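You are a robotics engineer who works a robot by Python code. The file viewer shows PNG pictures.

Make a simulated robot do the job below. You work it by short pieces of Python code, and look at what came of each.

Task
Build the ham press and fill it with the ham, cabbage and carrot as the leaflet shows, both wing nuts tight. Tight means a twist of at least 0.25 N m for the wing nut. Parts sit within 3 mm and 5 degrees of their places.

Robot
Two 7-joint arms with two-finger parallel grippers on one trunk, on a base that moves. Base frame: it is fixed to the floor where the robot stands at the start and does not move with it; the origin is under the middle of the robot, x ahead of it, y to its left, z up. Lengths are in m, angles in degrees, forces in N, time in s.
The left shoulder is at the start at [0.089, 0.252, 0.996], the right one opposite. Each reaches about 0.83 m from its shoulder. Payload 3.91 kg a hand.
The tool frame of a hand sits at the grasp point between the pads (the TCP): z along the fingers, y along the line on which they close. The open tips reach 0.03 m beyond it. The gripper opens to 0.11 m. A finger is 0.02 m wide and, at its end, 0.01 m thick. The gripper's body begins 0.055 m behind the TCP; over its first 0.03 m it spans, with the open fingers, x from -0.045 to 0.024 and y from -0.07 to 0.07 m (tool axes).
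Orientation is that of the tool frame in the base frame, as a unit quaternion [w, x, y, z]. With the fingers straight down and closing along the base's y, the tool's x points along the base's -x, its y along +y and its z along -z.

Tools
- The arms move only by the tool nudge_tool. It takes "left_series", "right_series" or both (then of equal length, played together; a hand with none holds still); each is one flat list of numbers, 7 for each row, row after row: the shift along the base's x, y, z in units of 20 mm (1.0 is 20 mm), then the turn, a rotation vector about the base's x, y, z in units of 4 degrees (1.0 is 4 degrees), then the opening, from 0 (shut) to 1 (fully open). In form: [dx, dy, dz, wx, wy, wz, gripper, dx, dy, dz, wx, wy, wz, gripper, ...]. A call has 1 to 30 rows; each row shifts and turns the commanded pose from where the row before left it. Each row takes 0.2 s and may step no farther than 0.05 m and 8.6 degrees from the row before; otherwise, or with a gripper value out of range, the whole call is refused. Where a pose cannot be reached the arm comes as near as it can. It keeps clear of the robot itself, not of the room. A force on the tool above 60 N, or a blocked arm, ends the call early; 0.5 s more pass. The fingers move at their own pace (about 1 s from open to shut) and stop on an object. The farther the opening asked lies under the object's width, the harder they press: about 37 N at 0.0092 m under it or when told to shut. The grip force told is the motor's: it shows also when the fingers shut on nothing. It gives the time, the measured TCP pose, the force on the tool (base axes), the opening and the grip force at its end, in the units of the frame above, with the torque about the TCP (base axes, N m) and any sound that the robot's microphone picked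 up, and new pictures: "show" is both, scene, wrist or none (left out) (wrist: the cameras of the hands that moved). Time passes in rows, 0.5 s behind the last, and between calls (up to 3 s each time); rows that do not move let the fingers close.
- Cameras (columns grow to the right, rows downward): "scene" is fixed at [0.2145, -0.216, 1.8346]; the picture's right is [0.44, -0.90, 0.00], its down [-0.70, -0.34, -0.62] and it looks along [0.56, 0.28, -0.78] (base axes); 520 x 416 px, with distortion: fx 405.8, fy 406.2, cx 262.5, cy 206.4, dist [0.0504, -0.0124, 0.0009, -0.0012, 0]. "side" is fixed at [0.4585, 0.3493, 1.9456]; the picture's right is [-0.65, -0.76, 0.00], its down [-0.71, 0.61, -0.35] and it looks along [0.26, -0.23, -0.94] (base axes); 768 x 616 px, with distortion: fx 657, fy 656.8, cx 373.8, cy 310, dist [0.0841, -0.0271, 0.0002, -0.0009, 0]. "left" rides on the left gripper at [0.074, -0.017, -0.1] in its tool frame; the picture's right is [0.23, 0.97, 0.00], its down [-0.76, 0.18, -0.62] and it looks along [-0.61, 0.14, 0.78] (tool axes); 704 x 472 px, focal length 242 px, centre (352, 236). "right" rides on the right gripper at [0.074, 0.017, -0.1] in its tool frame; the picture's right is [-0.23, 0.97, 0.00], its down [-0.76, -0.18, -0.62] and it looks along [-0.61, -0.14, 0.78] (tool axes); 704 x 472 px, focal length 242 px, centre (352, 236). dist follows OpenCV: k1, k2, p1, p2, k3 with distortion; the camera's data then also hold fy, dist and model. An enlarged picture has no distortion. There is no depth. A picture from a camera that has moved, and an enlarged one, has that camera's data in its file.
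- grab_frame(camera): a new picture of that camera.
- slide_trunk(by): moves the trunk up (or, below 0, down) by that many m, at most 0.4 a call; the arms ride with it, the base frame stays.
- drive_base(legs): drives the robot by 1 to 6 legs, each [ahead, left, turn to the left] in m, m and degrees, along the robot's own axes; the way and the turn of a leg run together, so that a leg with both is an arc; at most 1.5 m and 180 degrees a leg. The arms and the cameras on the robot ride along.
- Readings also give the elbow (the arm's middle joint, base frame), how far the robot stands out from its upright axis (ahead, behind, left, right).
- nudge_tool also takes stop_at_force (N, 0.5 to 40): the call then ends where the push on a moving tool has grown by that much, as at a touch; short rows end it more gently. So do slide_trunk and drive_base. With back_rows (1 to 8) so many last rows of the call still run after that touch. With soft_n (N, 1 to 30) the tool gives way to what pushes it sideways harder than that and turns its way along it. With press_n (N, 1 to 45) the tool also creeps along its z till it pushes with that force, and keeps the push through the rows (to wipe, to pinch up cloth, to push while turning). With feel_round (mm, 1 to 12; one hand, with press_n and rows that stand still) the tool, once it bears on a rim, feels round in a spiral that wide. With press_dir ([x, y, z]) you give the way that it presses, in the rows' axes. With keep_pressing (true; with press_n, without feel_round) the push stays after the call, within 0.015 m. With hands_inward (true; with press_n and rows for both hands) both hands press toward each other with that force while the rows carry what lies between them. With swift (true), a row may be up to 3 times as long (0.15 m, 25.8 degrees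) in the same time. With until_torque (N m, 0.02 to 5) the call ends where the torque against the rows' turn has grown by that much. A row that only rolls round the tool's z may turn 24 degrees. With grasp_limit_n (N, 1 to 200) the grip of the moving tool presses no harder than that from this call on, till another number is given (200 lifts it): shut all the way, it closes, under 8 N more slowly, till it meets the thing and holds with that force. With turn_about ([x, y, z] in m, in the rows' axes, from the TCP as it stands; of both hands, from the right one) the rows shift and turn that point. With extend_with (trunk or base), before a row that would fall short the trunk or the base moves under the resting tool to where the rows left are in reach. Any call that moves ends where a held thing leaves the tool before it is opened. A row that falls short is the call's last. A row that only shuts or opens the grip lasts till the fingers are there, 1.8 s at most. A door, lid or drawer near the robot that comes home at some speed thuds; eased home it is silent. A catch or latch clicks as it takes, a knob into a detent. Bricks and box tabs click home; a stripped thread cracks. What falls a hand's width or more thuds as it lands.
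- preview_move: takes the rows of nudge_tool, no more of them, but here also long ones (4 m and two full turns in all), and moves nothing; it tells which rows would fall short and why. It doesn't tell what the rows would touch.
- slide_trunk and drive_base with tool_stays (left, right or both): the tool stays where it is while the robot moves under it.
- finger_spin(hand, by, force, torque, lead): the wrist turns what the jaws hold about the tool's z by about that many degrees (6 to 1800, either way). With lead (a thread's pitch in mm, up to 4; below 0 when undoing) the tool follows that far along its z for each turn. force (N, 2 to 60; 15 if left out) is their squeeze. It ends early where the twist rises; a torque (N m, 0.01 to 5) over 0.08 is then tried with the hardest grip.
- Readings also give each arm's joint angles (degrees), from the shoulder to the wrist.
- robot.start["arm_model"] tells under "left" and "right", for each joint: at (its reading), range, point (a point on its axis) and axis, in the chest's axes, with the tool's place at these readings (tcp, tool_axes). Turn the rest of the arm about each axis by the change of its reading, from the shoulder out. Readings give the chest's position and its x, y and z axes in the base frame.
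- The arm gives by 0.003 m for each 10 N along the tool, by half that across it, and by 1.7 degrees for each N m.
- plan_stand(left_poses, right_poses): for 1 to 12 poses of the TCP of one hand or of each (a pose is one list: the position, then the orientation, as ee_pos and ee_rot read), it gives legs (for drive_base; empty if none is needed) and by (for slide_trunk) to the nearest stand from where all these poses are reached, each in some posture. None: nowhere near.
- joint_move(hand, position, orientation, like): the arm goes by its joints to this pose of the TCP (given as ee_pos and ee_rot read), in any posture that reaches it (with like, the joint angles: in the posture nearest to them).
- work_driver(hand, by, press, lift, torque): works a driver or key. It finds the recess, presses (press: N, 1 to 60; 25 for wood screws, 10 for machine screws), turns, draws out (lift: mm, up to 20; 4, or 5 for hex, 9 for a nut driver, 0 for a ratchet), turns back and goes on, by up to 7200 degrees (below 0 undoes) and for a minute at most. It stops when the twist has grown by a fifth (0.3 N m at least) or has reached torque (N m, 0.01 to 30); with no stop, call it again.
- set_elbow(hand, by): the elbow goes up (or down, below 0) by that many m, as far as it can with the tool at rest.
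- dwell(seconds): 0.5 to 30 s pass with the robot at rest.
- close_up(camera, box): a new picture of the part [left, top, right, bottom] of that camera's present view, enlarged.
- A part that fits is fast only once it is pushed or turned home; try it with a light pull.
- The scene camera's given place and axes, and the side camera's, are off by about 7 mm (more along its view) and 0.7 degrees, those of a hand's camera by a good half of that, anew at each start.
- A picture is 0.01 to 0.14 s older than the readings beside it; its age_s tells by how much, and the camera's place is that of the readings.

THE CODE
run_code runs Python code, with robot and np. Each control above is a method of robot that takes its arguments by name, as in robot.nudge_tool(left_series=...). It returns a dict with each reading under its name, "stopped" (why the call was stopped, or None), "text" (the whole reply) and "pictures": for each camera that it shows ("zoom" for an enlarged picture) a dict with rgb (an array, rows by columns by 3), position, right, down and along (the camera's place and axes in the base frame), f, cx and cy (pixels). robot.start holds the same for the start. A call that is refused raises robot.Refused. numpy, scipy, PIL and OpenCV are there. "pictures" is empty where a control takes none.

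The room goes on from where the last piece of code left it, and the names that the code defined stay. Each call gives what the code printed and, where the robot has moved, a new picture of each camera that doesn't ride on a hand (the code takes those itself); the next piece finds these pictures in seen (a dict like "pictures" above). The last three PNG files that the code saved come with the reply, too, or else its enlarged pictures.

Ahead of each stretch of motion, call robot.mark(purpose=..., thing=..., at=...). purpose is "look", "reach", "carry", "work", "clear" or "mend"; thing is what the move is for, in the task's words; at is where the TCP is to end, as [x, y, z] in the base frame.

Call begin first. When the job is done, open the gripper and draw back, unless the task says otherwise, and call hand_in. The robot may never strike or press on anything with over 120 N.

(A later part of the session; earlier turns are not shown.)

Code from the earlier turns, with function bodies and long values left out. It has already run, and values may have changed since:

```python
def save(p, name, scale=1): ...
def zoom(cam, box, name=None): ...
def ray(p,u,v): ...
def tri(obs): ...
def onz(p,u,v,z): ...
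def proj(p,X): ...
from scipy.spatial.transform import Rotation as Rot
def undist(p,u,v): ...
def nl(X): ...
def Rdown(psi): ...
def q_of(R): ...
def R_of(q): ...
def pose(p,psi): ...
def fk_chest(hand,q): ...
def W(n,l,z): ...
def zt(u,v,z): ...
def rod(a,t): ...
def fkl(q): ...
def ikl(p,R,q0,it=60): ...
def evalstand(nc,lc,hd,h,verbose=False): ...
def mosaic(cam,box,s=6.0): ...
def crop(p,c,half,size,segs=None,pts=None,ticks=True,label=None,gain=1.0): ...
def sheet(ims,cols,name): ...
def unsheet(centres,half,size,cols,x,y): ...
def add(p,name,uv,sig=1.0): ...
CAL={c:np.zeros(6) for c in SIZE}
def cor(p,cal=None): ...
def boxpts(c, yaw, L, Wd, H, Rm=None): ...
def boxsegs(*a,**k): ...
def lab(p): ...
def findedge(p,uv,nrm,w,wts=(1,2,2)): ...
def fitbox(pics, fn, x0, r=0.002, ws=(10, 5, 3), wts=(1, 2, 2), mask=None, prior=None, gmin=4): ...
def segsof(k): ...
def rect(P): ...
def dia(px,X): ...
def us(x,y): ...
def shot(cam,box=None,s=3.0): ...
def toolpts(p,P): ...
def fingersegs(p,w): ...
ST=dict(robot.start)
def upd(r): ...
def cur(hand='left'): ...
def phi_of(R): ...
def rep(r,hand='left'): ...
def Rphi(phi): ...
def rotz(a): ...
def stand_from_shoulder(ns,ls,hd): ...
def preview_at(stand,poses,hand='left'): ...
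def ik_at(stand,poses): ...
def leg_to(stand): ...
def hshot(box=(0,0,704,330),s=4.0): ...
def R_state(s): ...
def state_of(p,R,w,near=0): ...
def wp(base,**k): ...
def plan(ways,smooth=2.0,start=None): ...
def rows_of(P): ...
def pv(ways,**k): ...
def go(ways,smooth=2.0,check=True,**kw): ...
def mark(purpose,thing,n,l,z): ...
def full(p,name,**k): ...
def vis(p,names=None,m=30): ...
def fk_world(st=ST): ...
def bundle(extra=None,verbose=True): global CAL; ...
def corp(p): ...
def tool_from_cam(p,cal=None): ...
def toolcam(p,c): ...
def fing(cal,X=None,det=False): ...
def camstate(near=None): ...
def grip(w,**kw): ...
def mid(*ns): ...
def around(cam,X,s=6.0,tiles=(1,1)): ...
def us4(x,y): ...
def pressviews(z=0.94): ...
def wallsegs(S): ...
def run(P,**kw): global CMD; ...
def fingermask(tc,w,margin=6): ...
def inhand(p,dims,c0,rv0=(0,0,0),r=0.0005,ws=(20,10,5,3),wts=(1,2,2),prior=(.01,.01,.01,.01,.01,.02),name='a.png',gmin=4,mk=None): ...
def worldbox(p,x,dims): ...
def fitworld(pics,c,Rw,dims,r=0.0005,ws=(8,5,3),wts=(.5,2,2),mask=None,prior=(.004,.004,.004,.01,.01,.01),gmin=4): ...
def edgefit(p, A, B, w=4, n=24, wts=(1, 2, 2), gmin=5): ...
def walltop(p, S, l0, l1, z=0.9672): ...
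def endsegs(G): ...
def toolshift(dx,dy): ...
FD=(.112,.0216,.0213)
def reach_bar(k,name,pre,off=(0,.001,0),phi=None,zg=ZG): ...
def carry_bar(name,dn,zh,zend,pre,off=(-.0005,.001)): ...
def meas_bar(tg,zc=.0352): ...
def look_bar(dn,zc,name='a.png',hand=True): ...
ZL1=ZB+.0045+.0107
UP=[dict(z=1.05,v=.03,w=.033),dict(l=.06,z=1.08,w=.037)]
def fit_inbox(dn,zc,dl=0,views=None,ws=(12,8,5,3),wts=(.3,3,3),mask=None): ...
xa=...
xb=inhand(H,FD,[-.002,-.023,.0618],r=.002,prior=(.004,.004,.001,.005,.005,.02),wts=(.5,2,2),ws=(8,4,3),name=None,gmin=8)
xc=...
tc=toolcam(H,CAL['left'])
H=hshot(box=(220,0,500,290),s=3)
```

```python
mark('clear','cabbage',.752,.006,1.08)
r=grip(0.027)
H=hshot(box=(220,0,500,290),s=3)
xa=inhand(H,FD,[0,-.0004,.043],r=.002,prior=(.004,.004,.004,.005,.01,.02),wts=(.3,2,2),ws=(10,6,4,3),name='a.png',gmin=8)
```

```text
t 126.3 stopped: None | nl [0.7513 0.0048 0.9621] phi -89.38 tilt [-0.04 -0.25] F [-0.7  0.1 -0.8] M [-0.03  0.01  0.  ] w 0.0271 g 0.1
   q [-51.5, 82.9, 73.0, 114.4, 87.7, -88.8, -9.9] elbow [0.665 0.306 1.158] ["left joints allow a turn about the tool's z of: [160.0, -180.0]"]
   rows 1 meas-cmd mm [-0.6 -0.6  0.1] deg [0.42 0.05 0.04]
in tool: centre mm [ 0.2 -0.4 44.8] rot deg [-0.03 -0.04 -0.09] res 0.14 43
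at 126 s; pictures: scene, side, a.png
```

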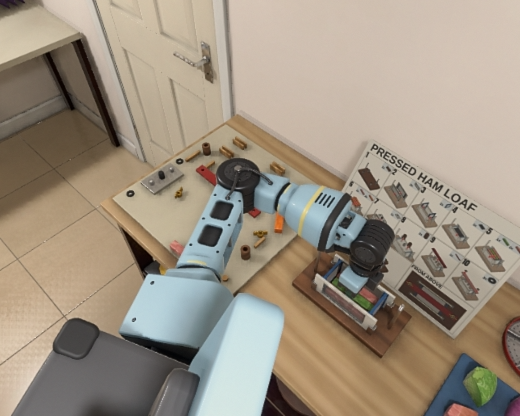

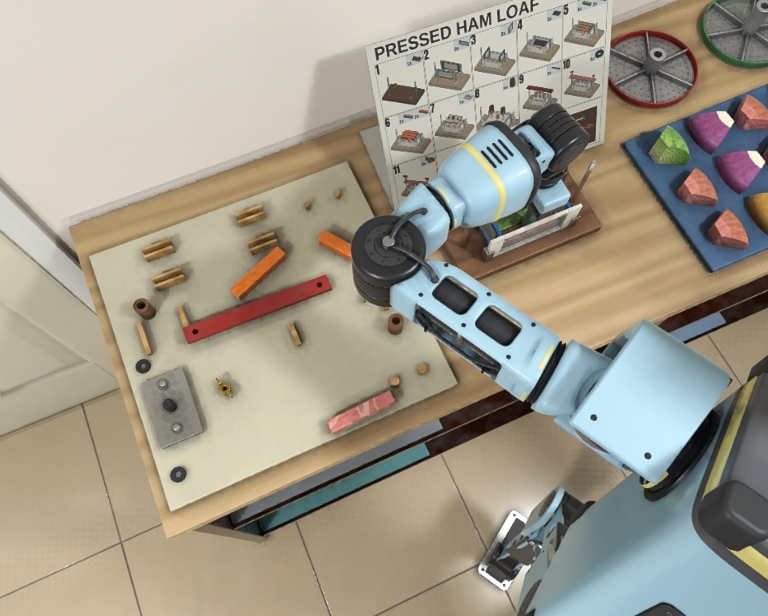

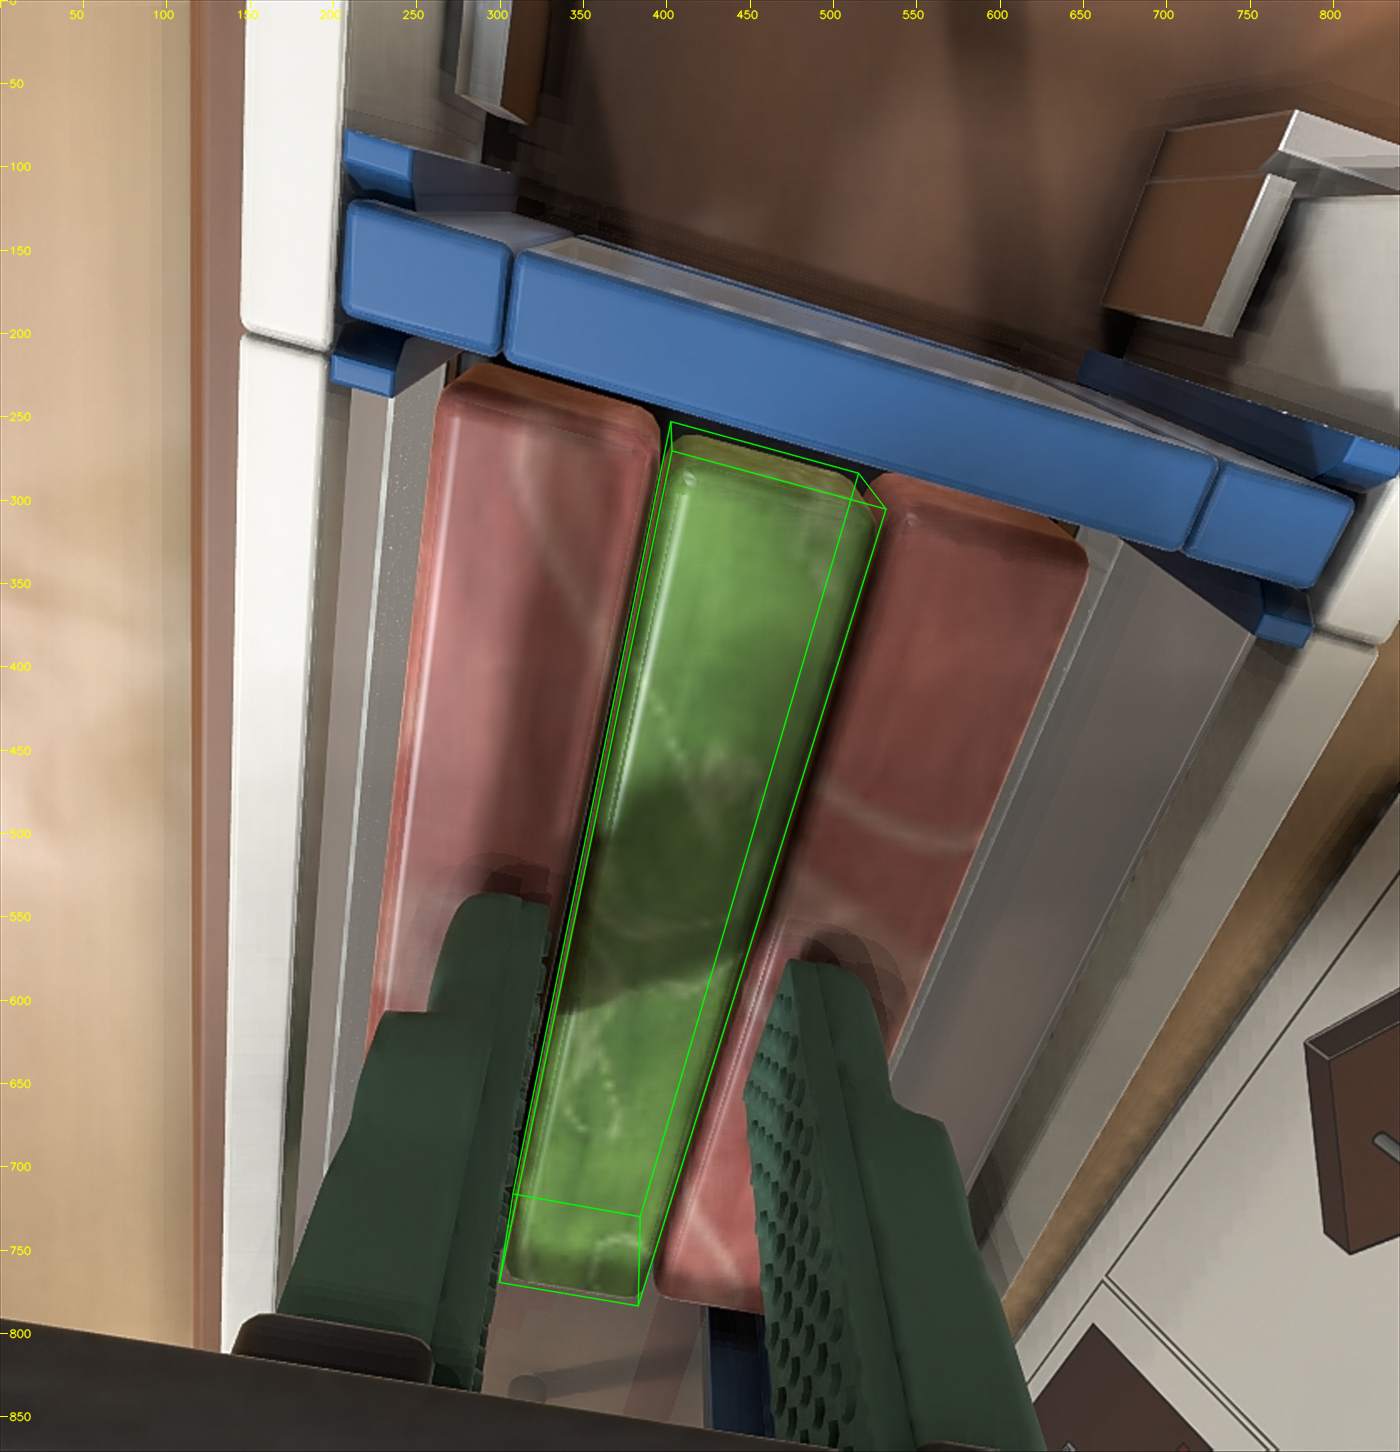

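```python
UPin=[dict(z=1.0,v=.025),dict(z=1.05,v=.035,w=.033),dict(l=.06,z=1.08,w=.037)]
H15,x=reach_bar('car2','carrot',UPin+[dict(n=.785,l=.2,z=1.07,phi=-118),dict(n=.82,l=.295,z=1.02,phi=-141)],off=(0,.001,0))
V=pressviews(ZL1); c_c=fit_inbox(-.0005,ZL1,views=V,ws=(6,4,3))
```

```text
t 130.0 stopped: None | nl [0.8248 0.3035 0.9366] phi -144.16 tilt [-0.1  -0.05] F [-0.4 -0.8  0.1] M [-0.   -0.03  0.01] w 0.0365 g 0.0
   q [-45.6, 50.7, 78.4, 94.3, 76.9, -96.2, -116.5] elbow [0.541 0.42  1.098] ["left joints allow a turn about the tool's z of: [50.0, -290.0]"]
   rows 17 meas-cmd mm [ 0.4 -1.5  1.1] deg [ 0.24 -0.05  0.1 ]
[   0.8249    0.3044    0.9363 -144.2351    0.1017   -0.195     0.037 ]
in tool: centre mm [-0.4 -1.1 34.9] rot deg [-0.    0.02  0.17] res 0.13 62
world: centre [0.7522 0.0047 0.9176] shift mm [ 0.1 -1.5  0.2] phi,tn,tl [-89.26   0.     0.01] res 0.18 54
   from box centre mm: n -0.4 l -1.5, z 0.9176
at 130 s; pictures: scene, side, a.png, b.png
```

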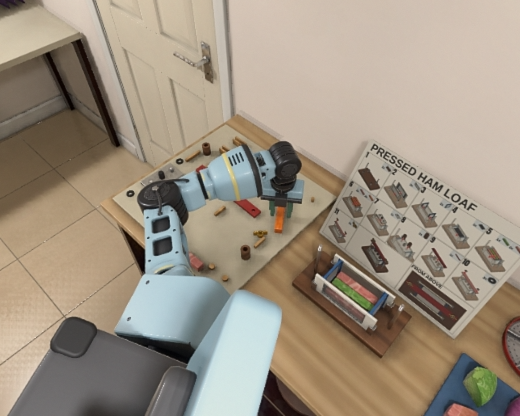

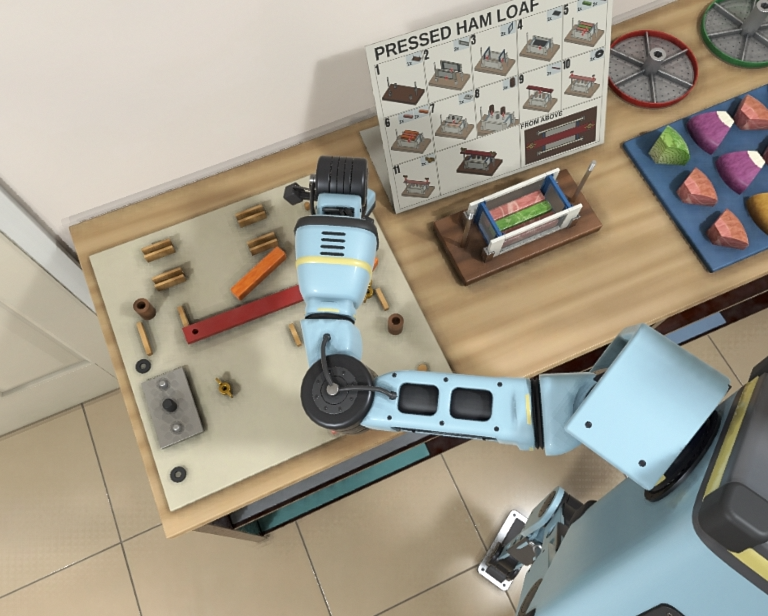

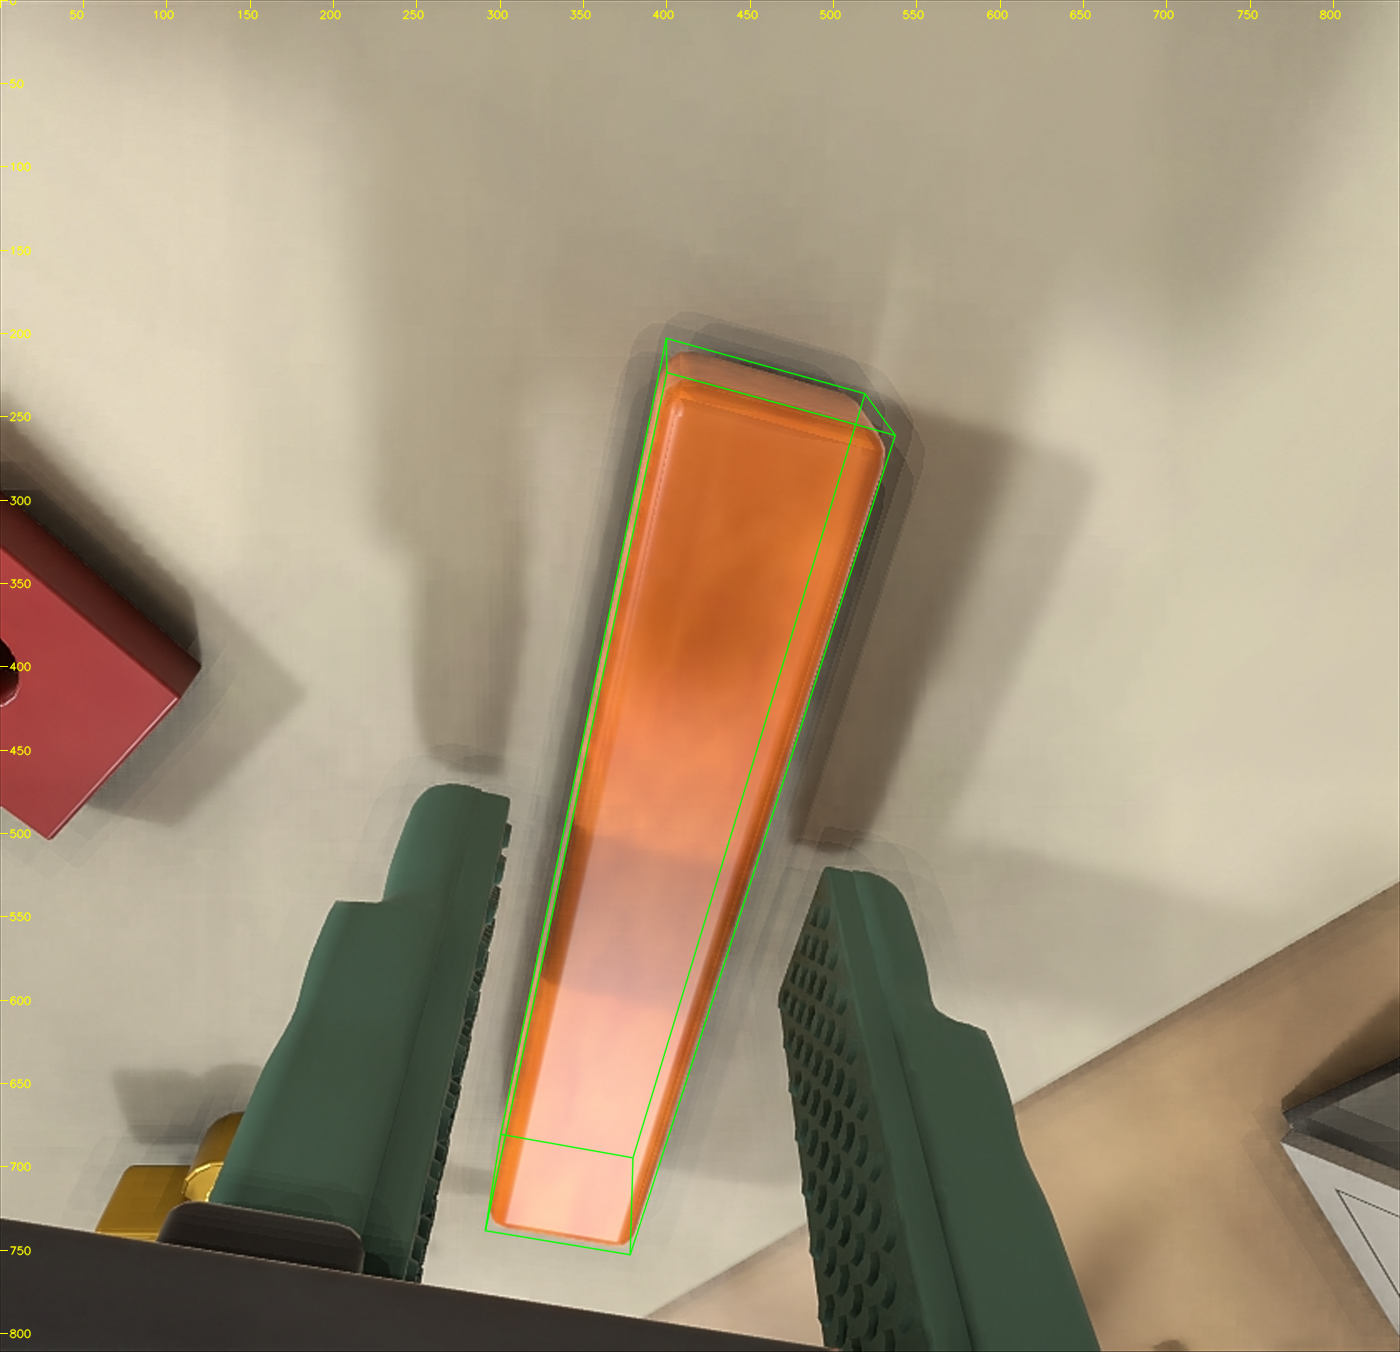

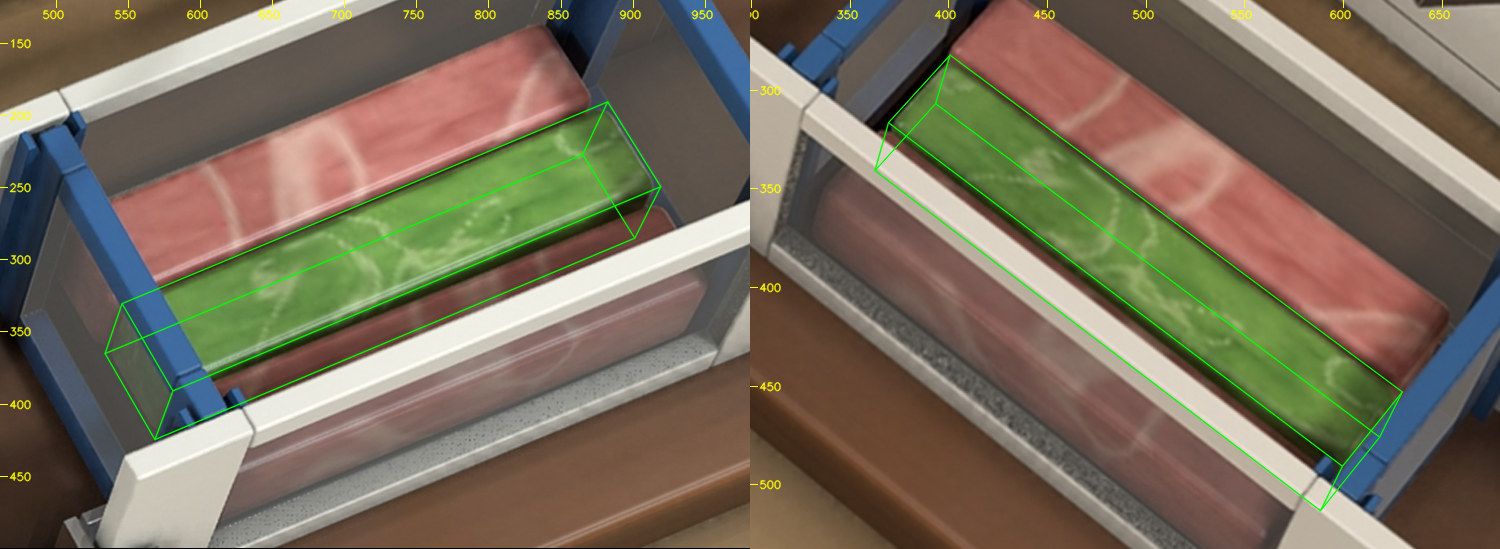

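```python
r=run(plan([dict(**toolshift(-.0005,-.0007),dz=-.0003,w=.03,t=1),dict(w=0,t=4)],smooth=1.0))
assert 0.017<ST['left_gripper_width']<0.024
c3_,R3=carry_bar('carrot',.0232,1.017,.999,[dict(dz=.04,v=.025),dict(n=.80,l=.285,z=1.04,phi=-125)],off=(0,.0007))
```

```text
t 131.8 stopped: None | nl [0.8228 0.3046 0.9347] phi -144.16 tilt [0. 0.] F [0.2 0.1 0.4] M [-0.02 -0.02 -0.03] w 0.0213 g 17.5
   q [-45.6, 50.5, 78.3, 94.5, 76.8, -96.0, -116.5] elbow [0.537 0.423 1.096] ["left joints allow a turn about the tool's z of: [50.0, -290.0]"]
   rows 6 meas-cmd mm [-0.8 -0.7 -0.5] deg [0.24 0.   0.  ]
t 136.1 stopped: None | nl [0.7754 0.0068 1.0164] phi -89.63 tilt [-0.09  0.07] F [ 0.7  0.2 -1.2] M [-0.02  0.02 -0.01] w 0.0213 g 18.3
   q [-57.7, 84.4, 88.8, 109.3, 91.8, -97.3, -13.8] elbow [0.669 0.295 1.167] ["left joints allow a turn about the tool's z of: [150.0, -180.0]"]
   rows 19 meas-cmd mm [-0.4 -0.3 -0.6] deg [0.17 0.07 0.09]
[  0.777    0.0073   1.0162 -89.6695   0.1583   0.2575   0.    ]
world: centre [0.7753 0.0067 0.9814] shift mm [-1.5 -0.7  0.4] phi,tn,tl [-89.92   0.15   0.25] res 0.51 50
target [0.7758 0.0064] need mm [ 0.5 -0.3]
at 136 s; pictures: scene, side, a.png
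```

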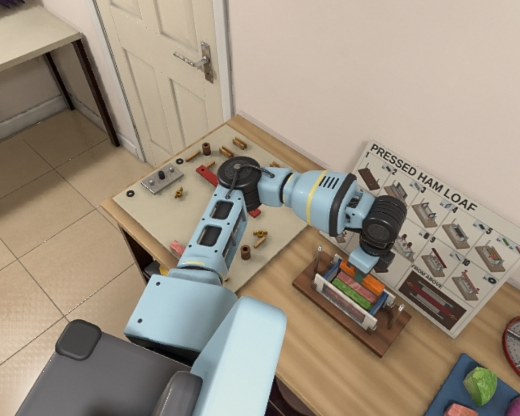

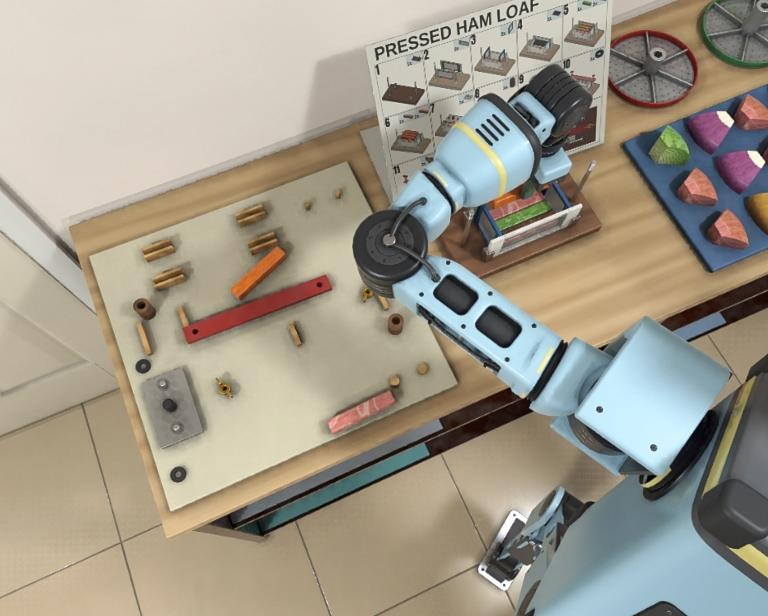

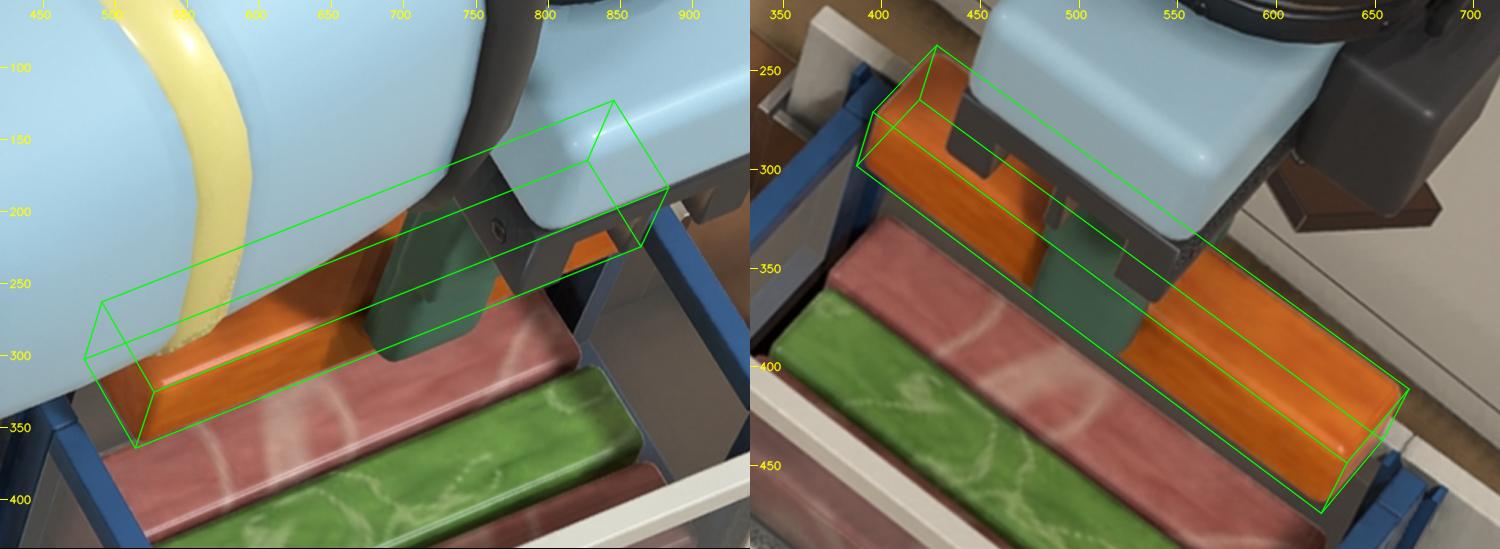

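```python
r=go([dict(dn=.0004,dl=-.0003,dz=-.003,dtn=-.15,dtl=-.15,dphi=0,t=1),dict(dz=-.0146,v=.005)],smooth=1.0,stop_at_force=3)
mark('clear','carrot',.776,.006,1.08)
r=grip(0.029)
ZL2=ZL1+.0214
S9,C9=look_bar(.0232,ZL2,hand=False)
```

```text
t 137.5 stopped: None | nl [0.7767 0.0067 0.9982] phi -89.54 tilt [ 0.14 -0.39] F [-0.4 -1.  -0.6] M [0.02 0.01 0.01] w 0.0213 g 17.3
   q [-50.8, 84.0, 79.6, 109.6, 90.1, -94.9, -13.9] elbow [0.672 0.295 1.16 ] ["left joints allow a turn about the tool's z of: [150.0, -180.0]"]
   rows 5 meas-cmd mm [ 0.5 -0.1 -1.2] deg [ 0.26 -0.24  0.01]
t 138.5 stopped: None | nl [0.7768 0.0067 0.9981] phi -89.63 tilt [ 0.14 -0.39] F [-0.8 -0.1  0.2] M [-0.01 -0.    0.03] w 0.0312 g 0.1
   q [-50.8, 84.0, 79.6, 109.6, 90.1, -94.8, -13.9] elbow [0.672 0.295 1.16 ] ["left joints allow a turn about the tool's z of: [150.0, -180.0]"]
   rows 1 meas-cmd mm [ 0.6 -0.1 -1.3] deg [ 0.17 -0.24  0.01]
at 139 s; pictures: scene, side, a.png
```

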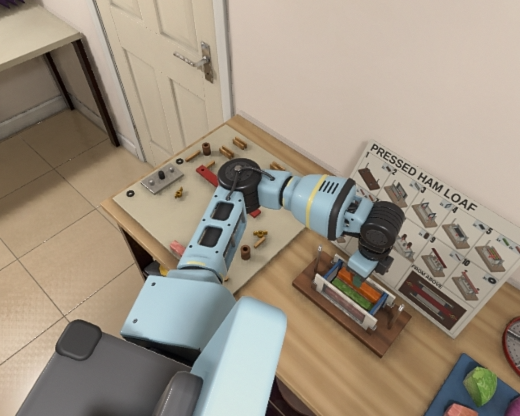

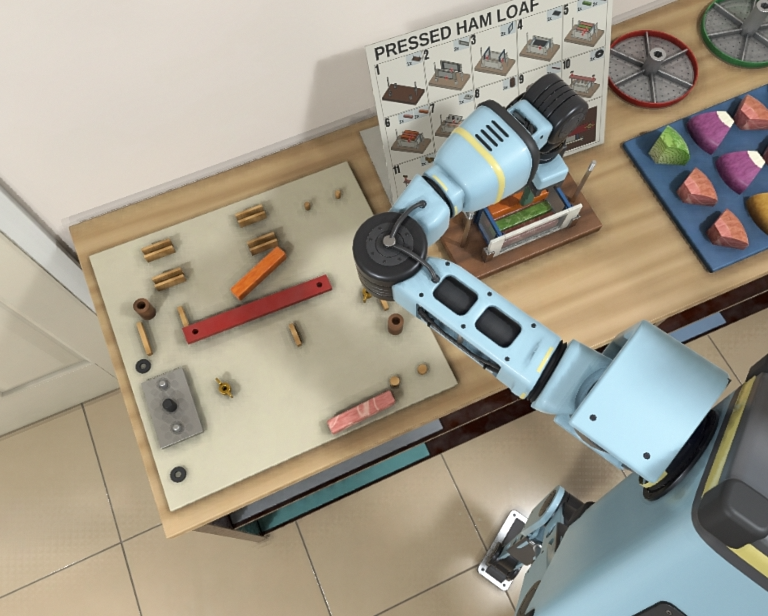

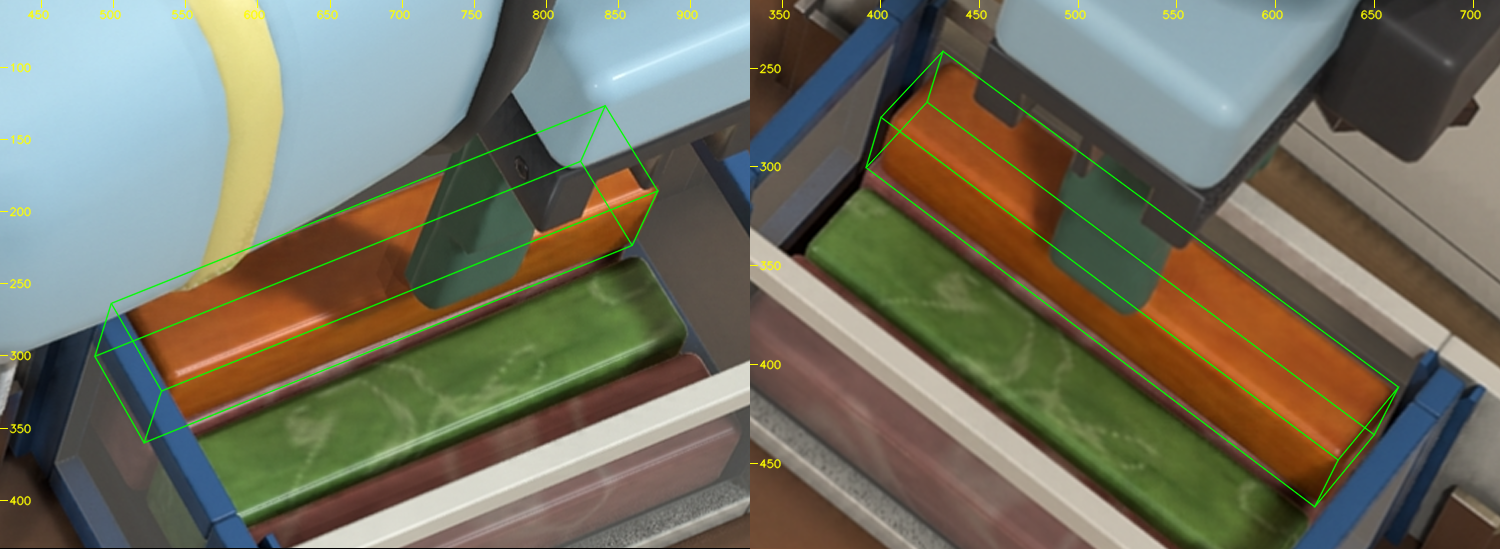

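```python
H15,x=reach_bar('car1','carrot',UP+[dict(n=.80,l=.25,z=1.07,phi=-80),dict(n=.842,l=.44,z=1.025,phi=-68)],off=(0,.001,0))
V=pressviews(ZL2); c_k1=fit_inbox(.0232,ZL2,views=V,ws=(8,4,3))
```

```text
t 142.4 stopped: None | nl [0.8477 0.4616 0.9348] phi -66.64 tilt [-0.05 -0.1 ] F [0.7 0.1 0.7] M [-0.01  0.02  0.01] w 0.037 g 0.1
   q [-44.6, 51.1, 86.2, 64.6, 71.4, -96.3, -69.4] elbow [0.541 0.416 1.1  ] ["left joints allow a turn about the tool's z of: [100.0, -250.0]"]
   rows 18 meas-cmd mm [ 0.6 -1.1 -0.7] deg [-0.14 -0.1   0.05]
[  0.8477   0.4634   0.9352 -66.6413   0.0895  -0.075    0.037 ]
in tool: centre mm [-0.5 -1.1 34.2] rot deg [-2.24 -0.01 -0.14] res 0.14 61
world: centre [0.7762 0.0049 0.9386] shift mm [ 0.4 -1.4 -0.2] phi,tn,tl [-90.24  -0.04  -2.11] res 0.23 94
   from box centre mm: n 23.6 l -1.4, z 0.9386
at 142 s; pictures: scene, side, a.png, b.png
```

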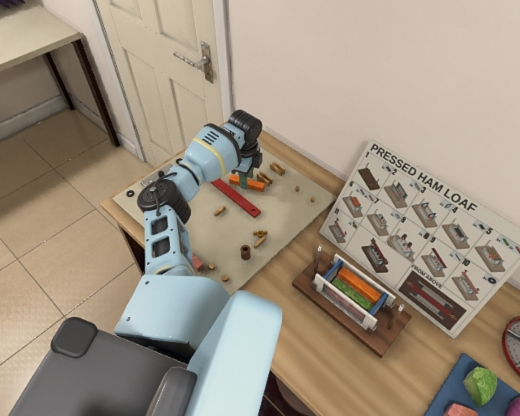

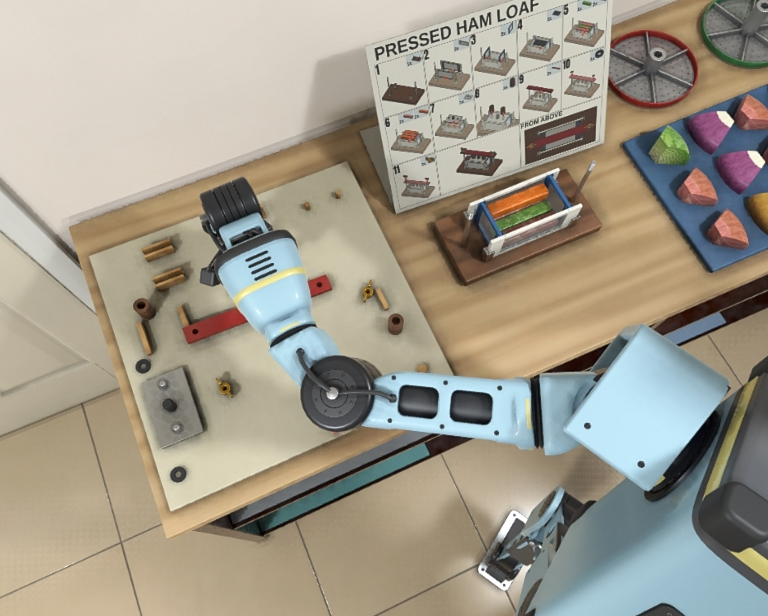

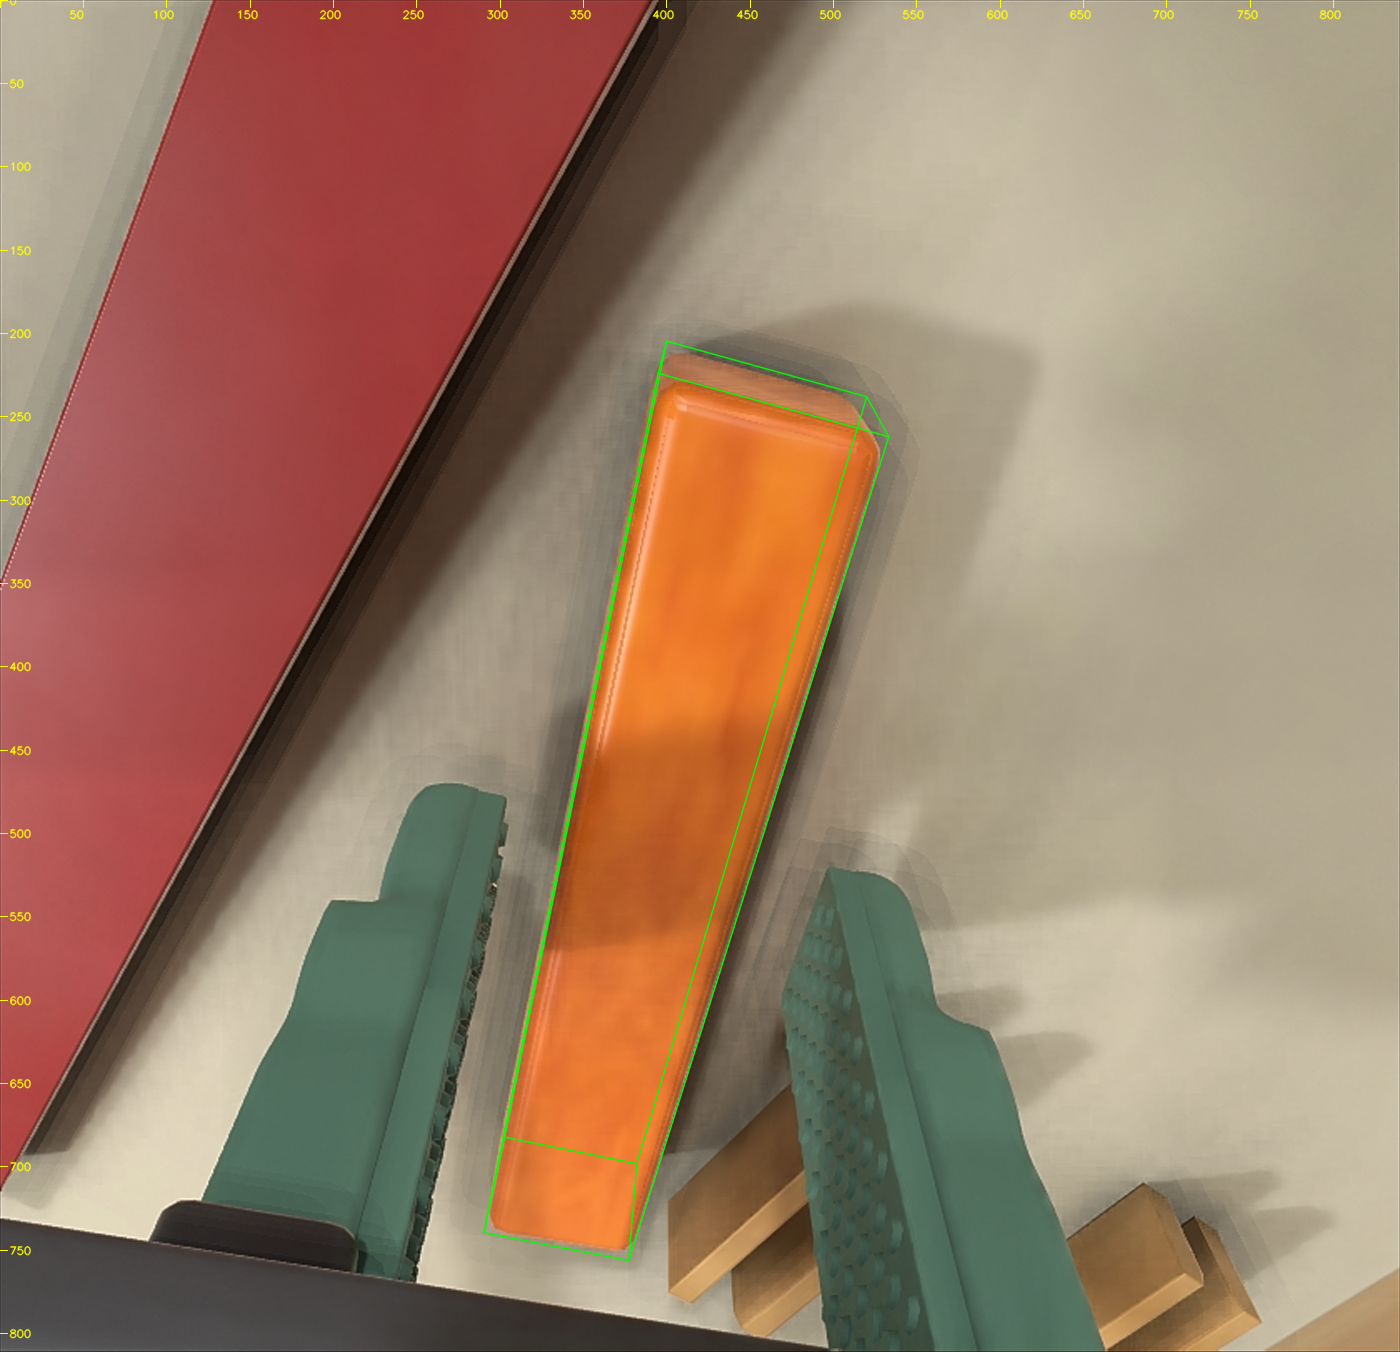

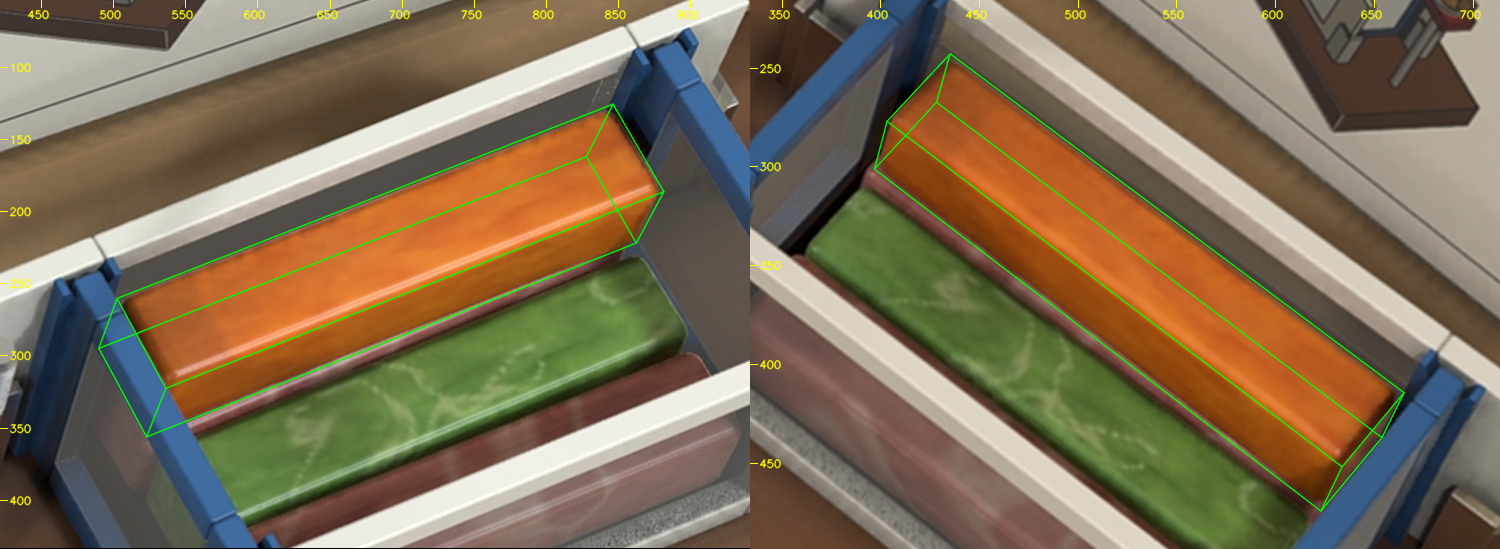

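```python
r=run(plan([dict(**toolshift(-.0007,-.0009),w=.03,t=1),dict(w=0,t=4)],smooth=1.0))
assert 0.017<ST['left_gripper_width']<0.024
c3_,R3=carry_bar('carrot',-.0233,1.018,.999,[dict(dz=.04,v=.025),dict(n=.81,l=.41,z=1.04,phi=-73)],off=(-.0008,0))
```

```text
t 144.2 stopped: None | nl [0.8474 0.4618 0.9348] phi -66.31 tilt [0.05 0.1 ] F [0.9 0.2 0.2] M [ 0.03  0.04 -0.03] w 0.0211 g 16.8
   q [-44.5, 51.1, 86.1, 65.0, 71.3, -96.3, -68.8] elbow [0.542 0.421 1.098] ["left joints allow a turn about the tool's z of: [100.0, -250.0]"]
   rows 6 meas-cmd mm [ 0.8  0.1 -0.7] deg [ 0.19  0.1  -0.05]
t 148.5 stopped: None | nl [0.7293 0.0058 1.0184] phi -89.63 tilt [0.04 0.25] F [ 0.1 -0.3 -0.7] M [0.   0.02 0.  ] w 0.0211 g 17.2
   q [-49.1, 82.8, 79.8, 119.0, 91.8, -98.0, -5.5] elbow [0.666 0.305 1.166] ["left joints allow a turn about the tool's z of: [160.0, -170.0]"]
   rows 19 meas-cmd mm [ 0.8 -0.4  0.4] deg [ 0.17  0.25 -0.04]
[  0.7281   0.0051   1.0201 -89.5864   0.2169   0.0509   0.    ]
world: centre [0.7287 0.0056 0.9847] shift mm [ 0.6  0.4 -0.2] phi,tn,tl [-89.67   0.22   0.04] res 0.15 46
target [0.7293 0.0062] need mm [0.6 0.6]
at 148 s; pictures: scene, side, a.png
```

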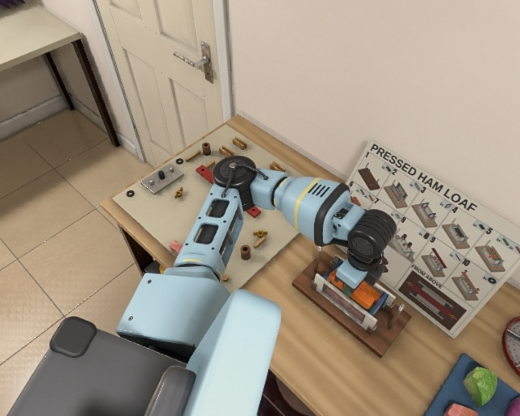

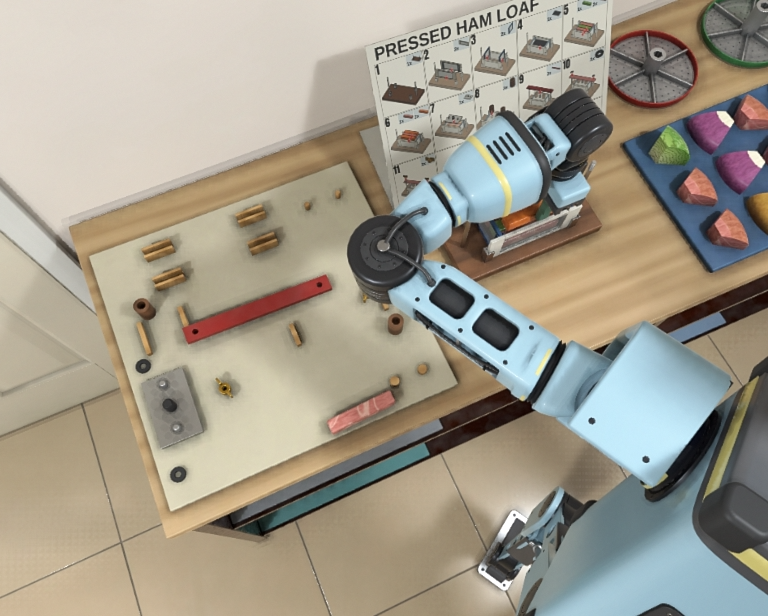

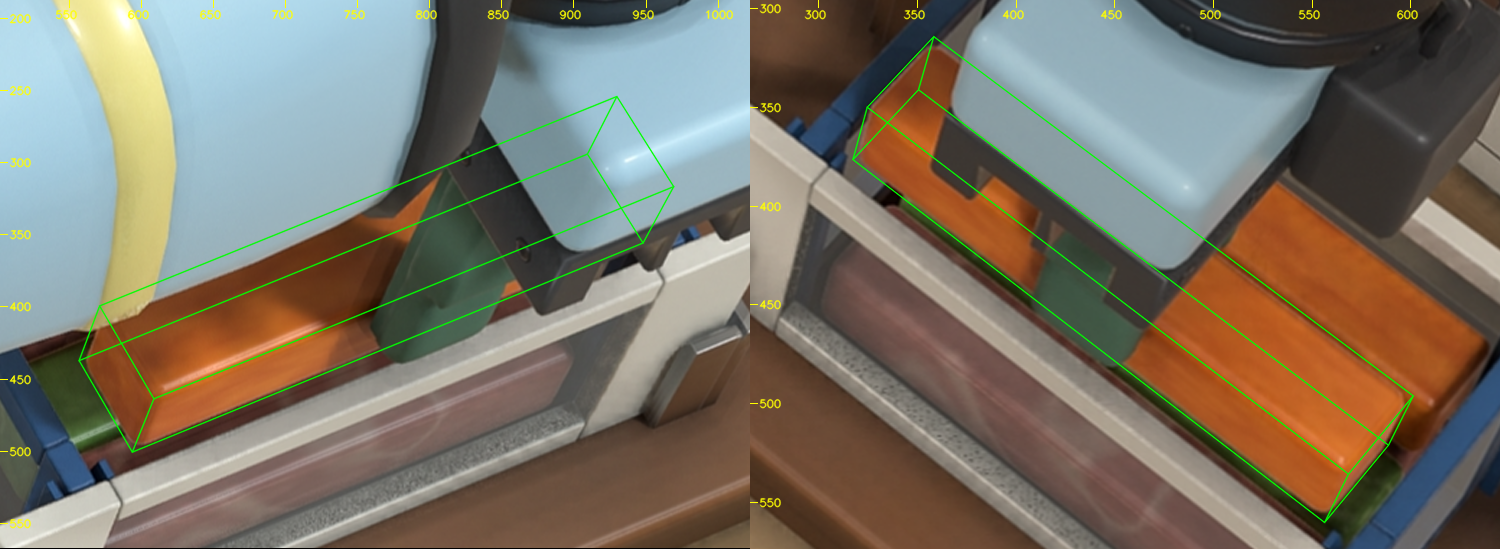

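```python
r=go([dict(dn=.0005,dl=.0009,dz=-.003,dtn=-.2,dtl=-.1,dphi=-.1,t=1),dict(dz=-.0168,v=.005)],smooth=1.0,stop_at_force=3)
mark('clear','carrot',.729,.006,1.08)
r=grip(0.029)
S9,C9=look_bar(-.0233,ZL2)
```

```text
t 150.0 stopped: None | nl [0.7286 0.0062 0.998 ] phi -89.63 tilt [0.04 0.25] F [-0.6 -0.2 -0.8] M [ 0.03 -0.   -0.04] w 0.0211 g 16.6
   q [-50.3, 82.2, 77.2, 119.3, 89.9, -94.7, -5.9] elbow [0.664 0.306 1.163] ["left joints allow a turn about the tool's z of: [160.0, -170.0]"]
   rows 6 meas-cmd mm [-0.4 -0.9 -0.2] deg [0.27 0.45 0.06]
t 150.6 stopped: None | nl [0.7285 0.0064 0.9982] phi -89.47 tilt [ 0.44 -0.18] F [0.  0.3 0.3] M [0.   0.   0.01] w 0.0293 g 0.1
   q [-50.2, 81.9, 77.2, 119.6, 89.6, -94.4, -5.9] elbow [0.666 0.309 1.162] ["left joints allow a turn about the tool's z of: [160.0, -170.0]"]
   rows 1 meas-cmd mm [-0.5 -0.7 -0. ] deg [ 0.43  0.02 -0.34]
at 151 s; pictures: scene, side, a.png, b.png
```

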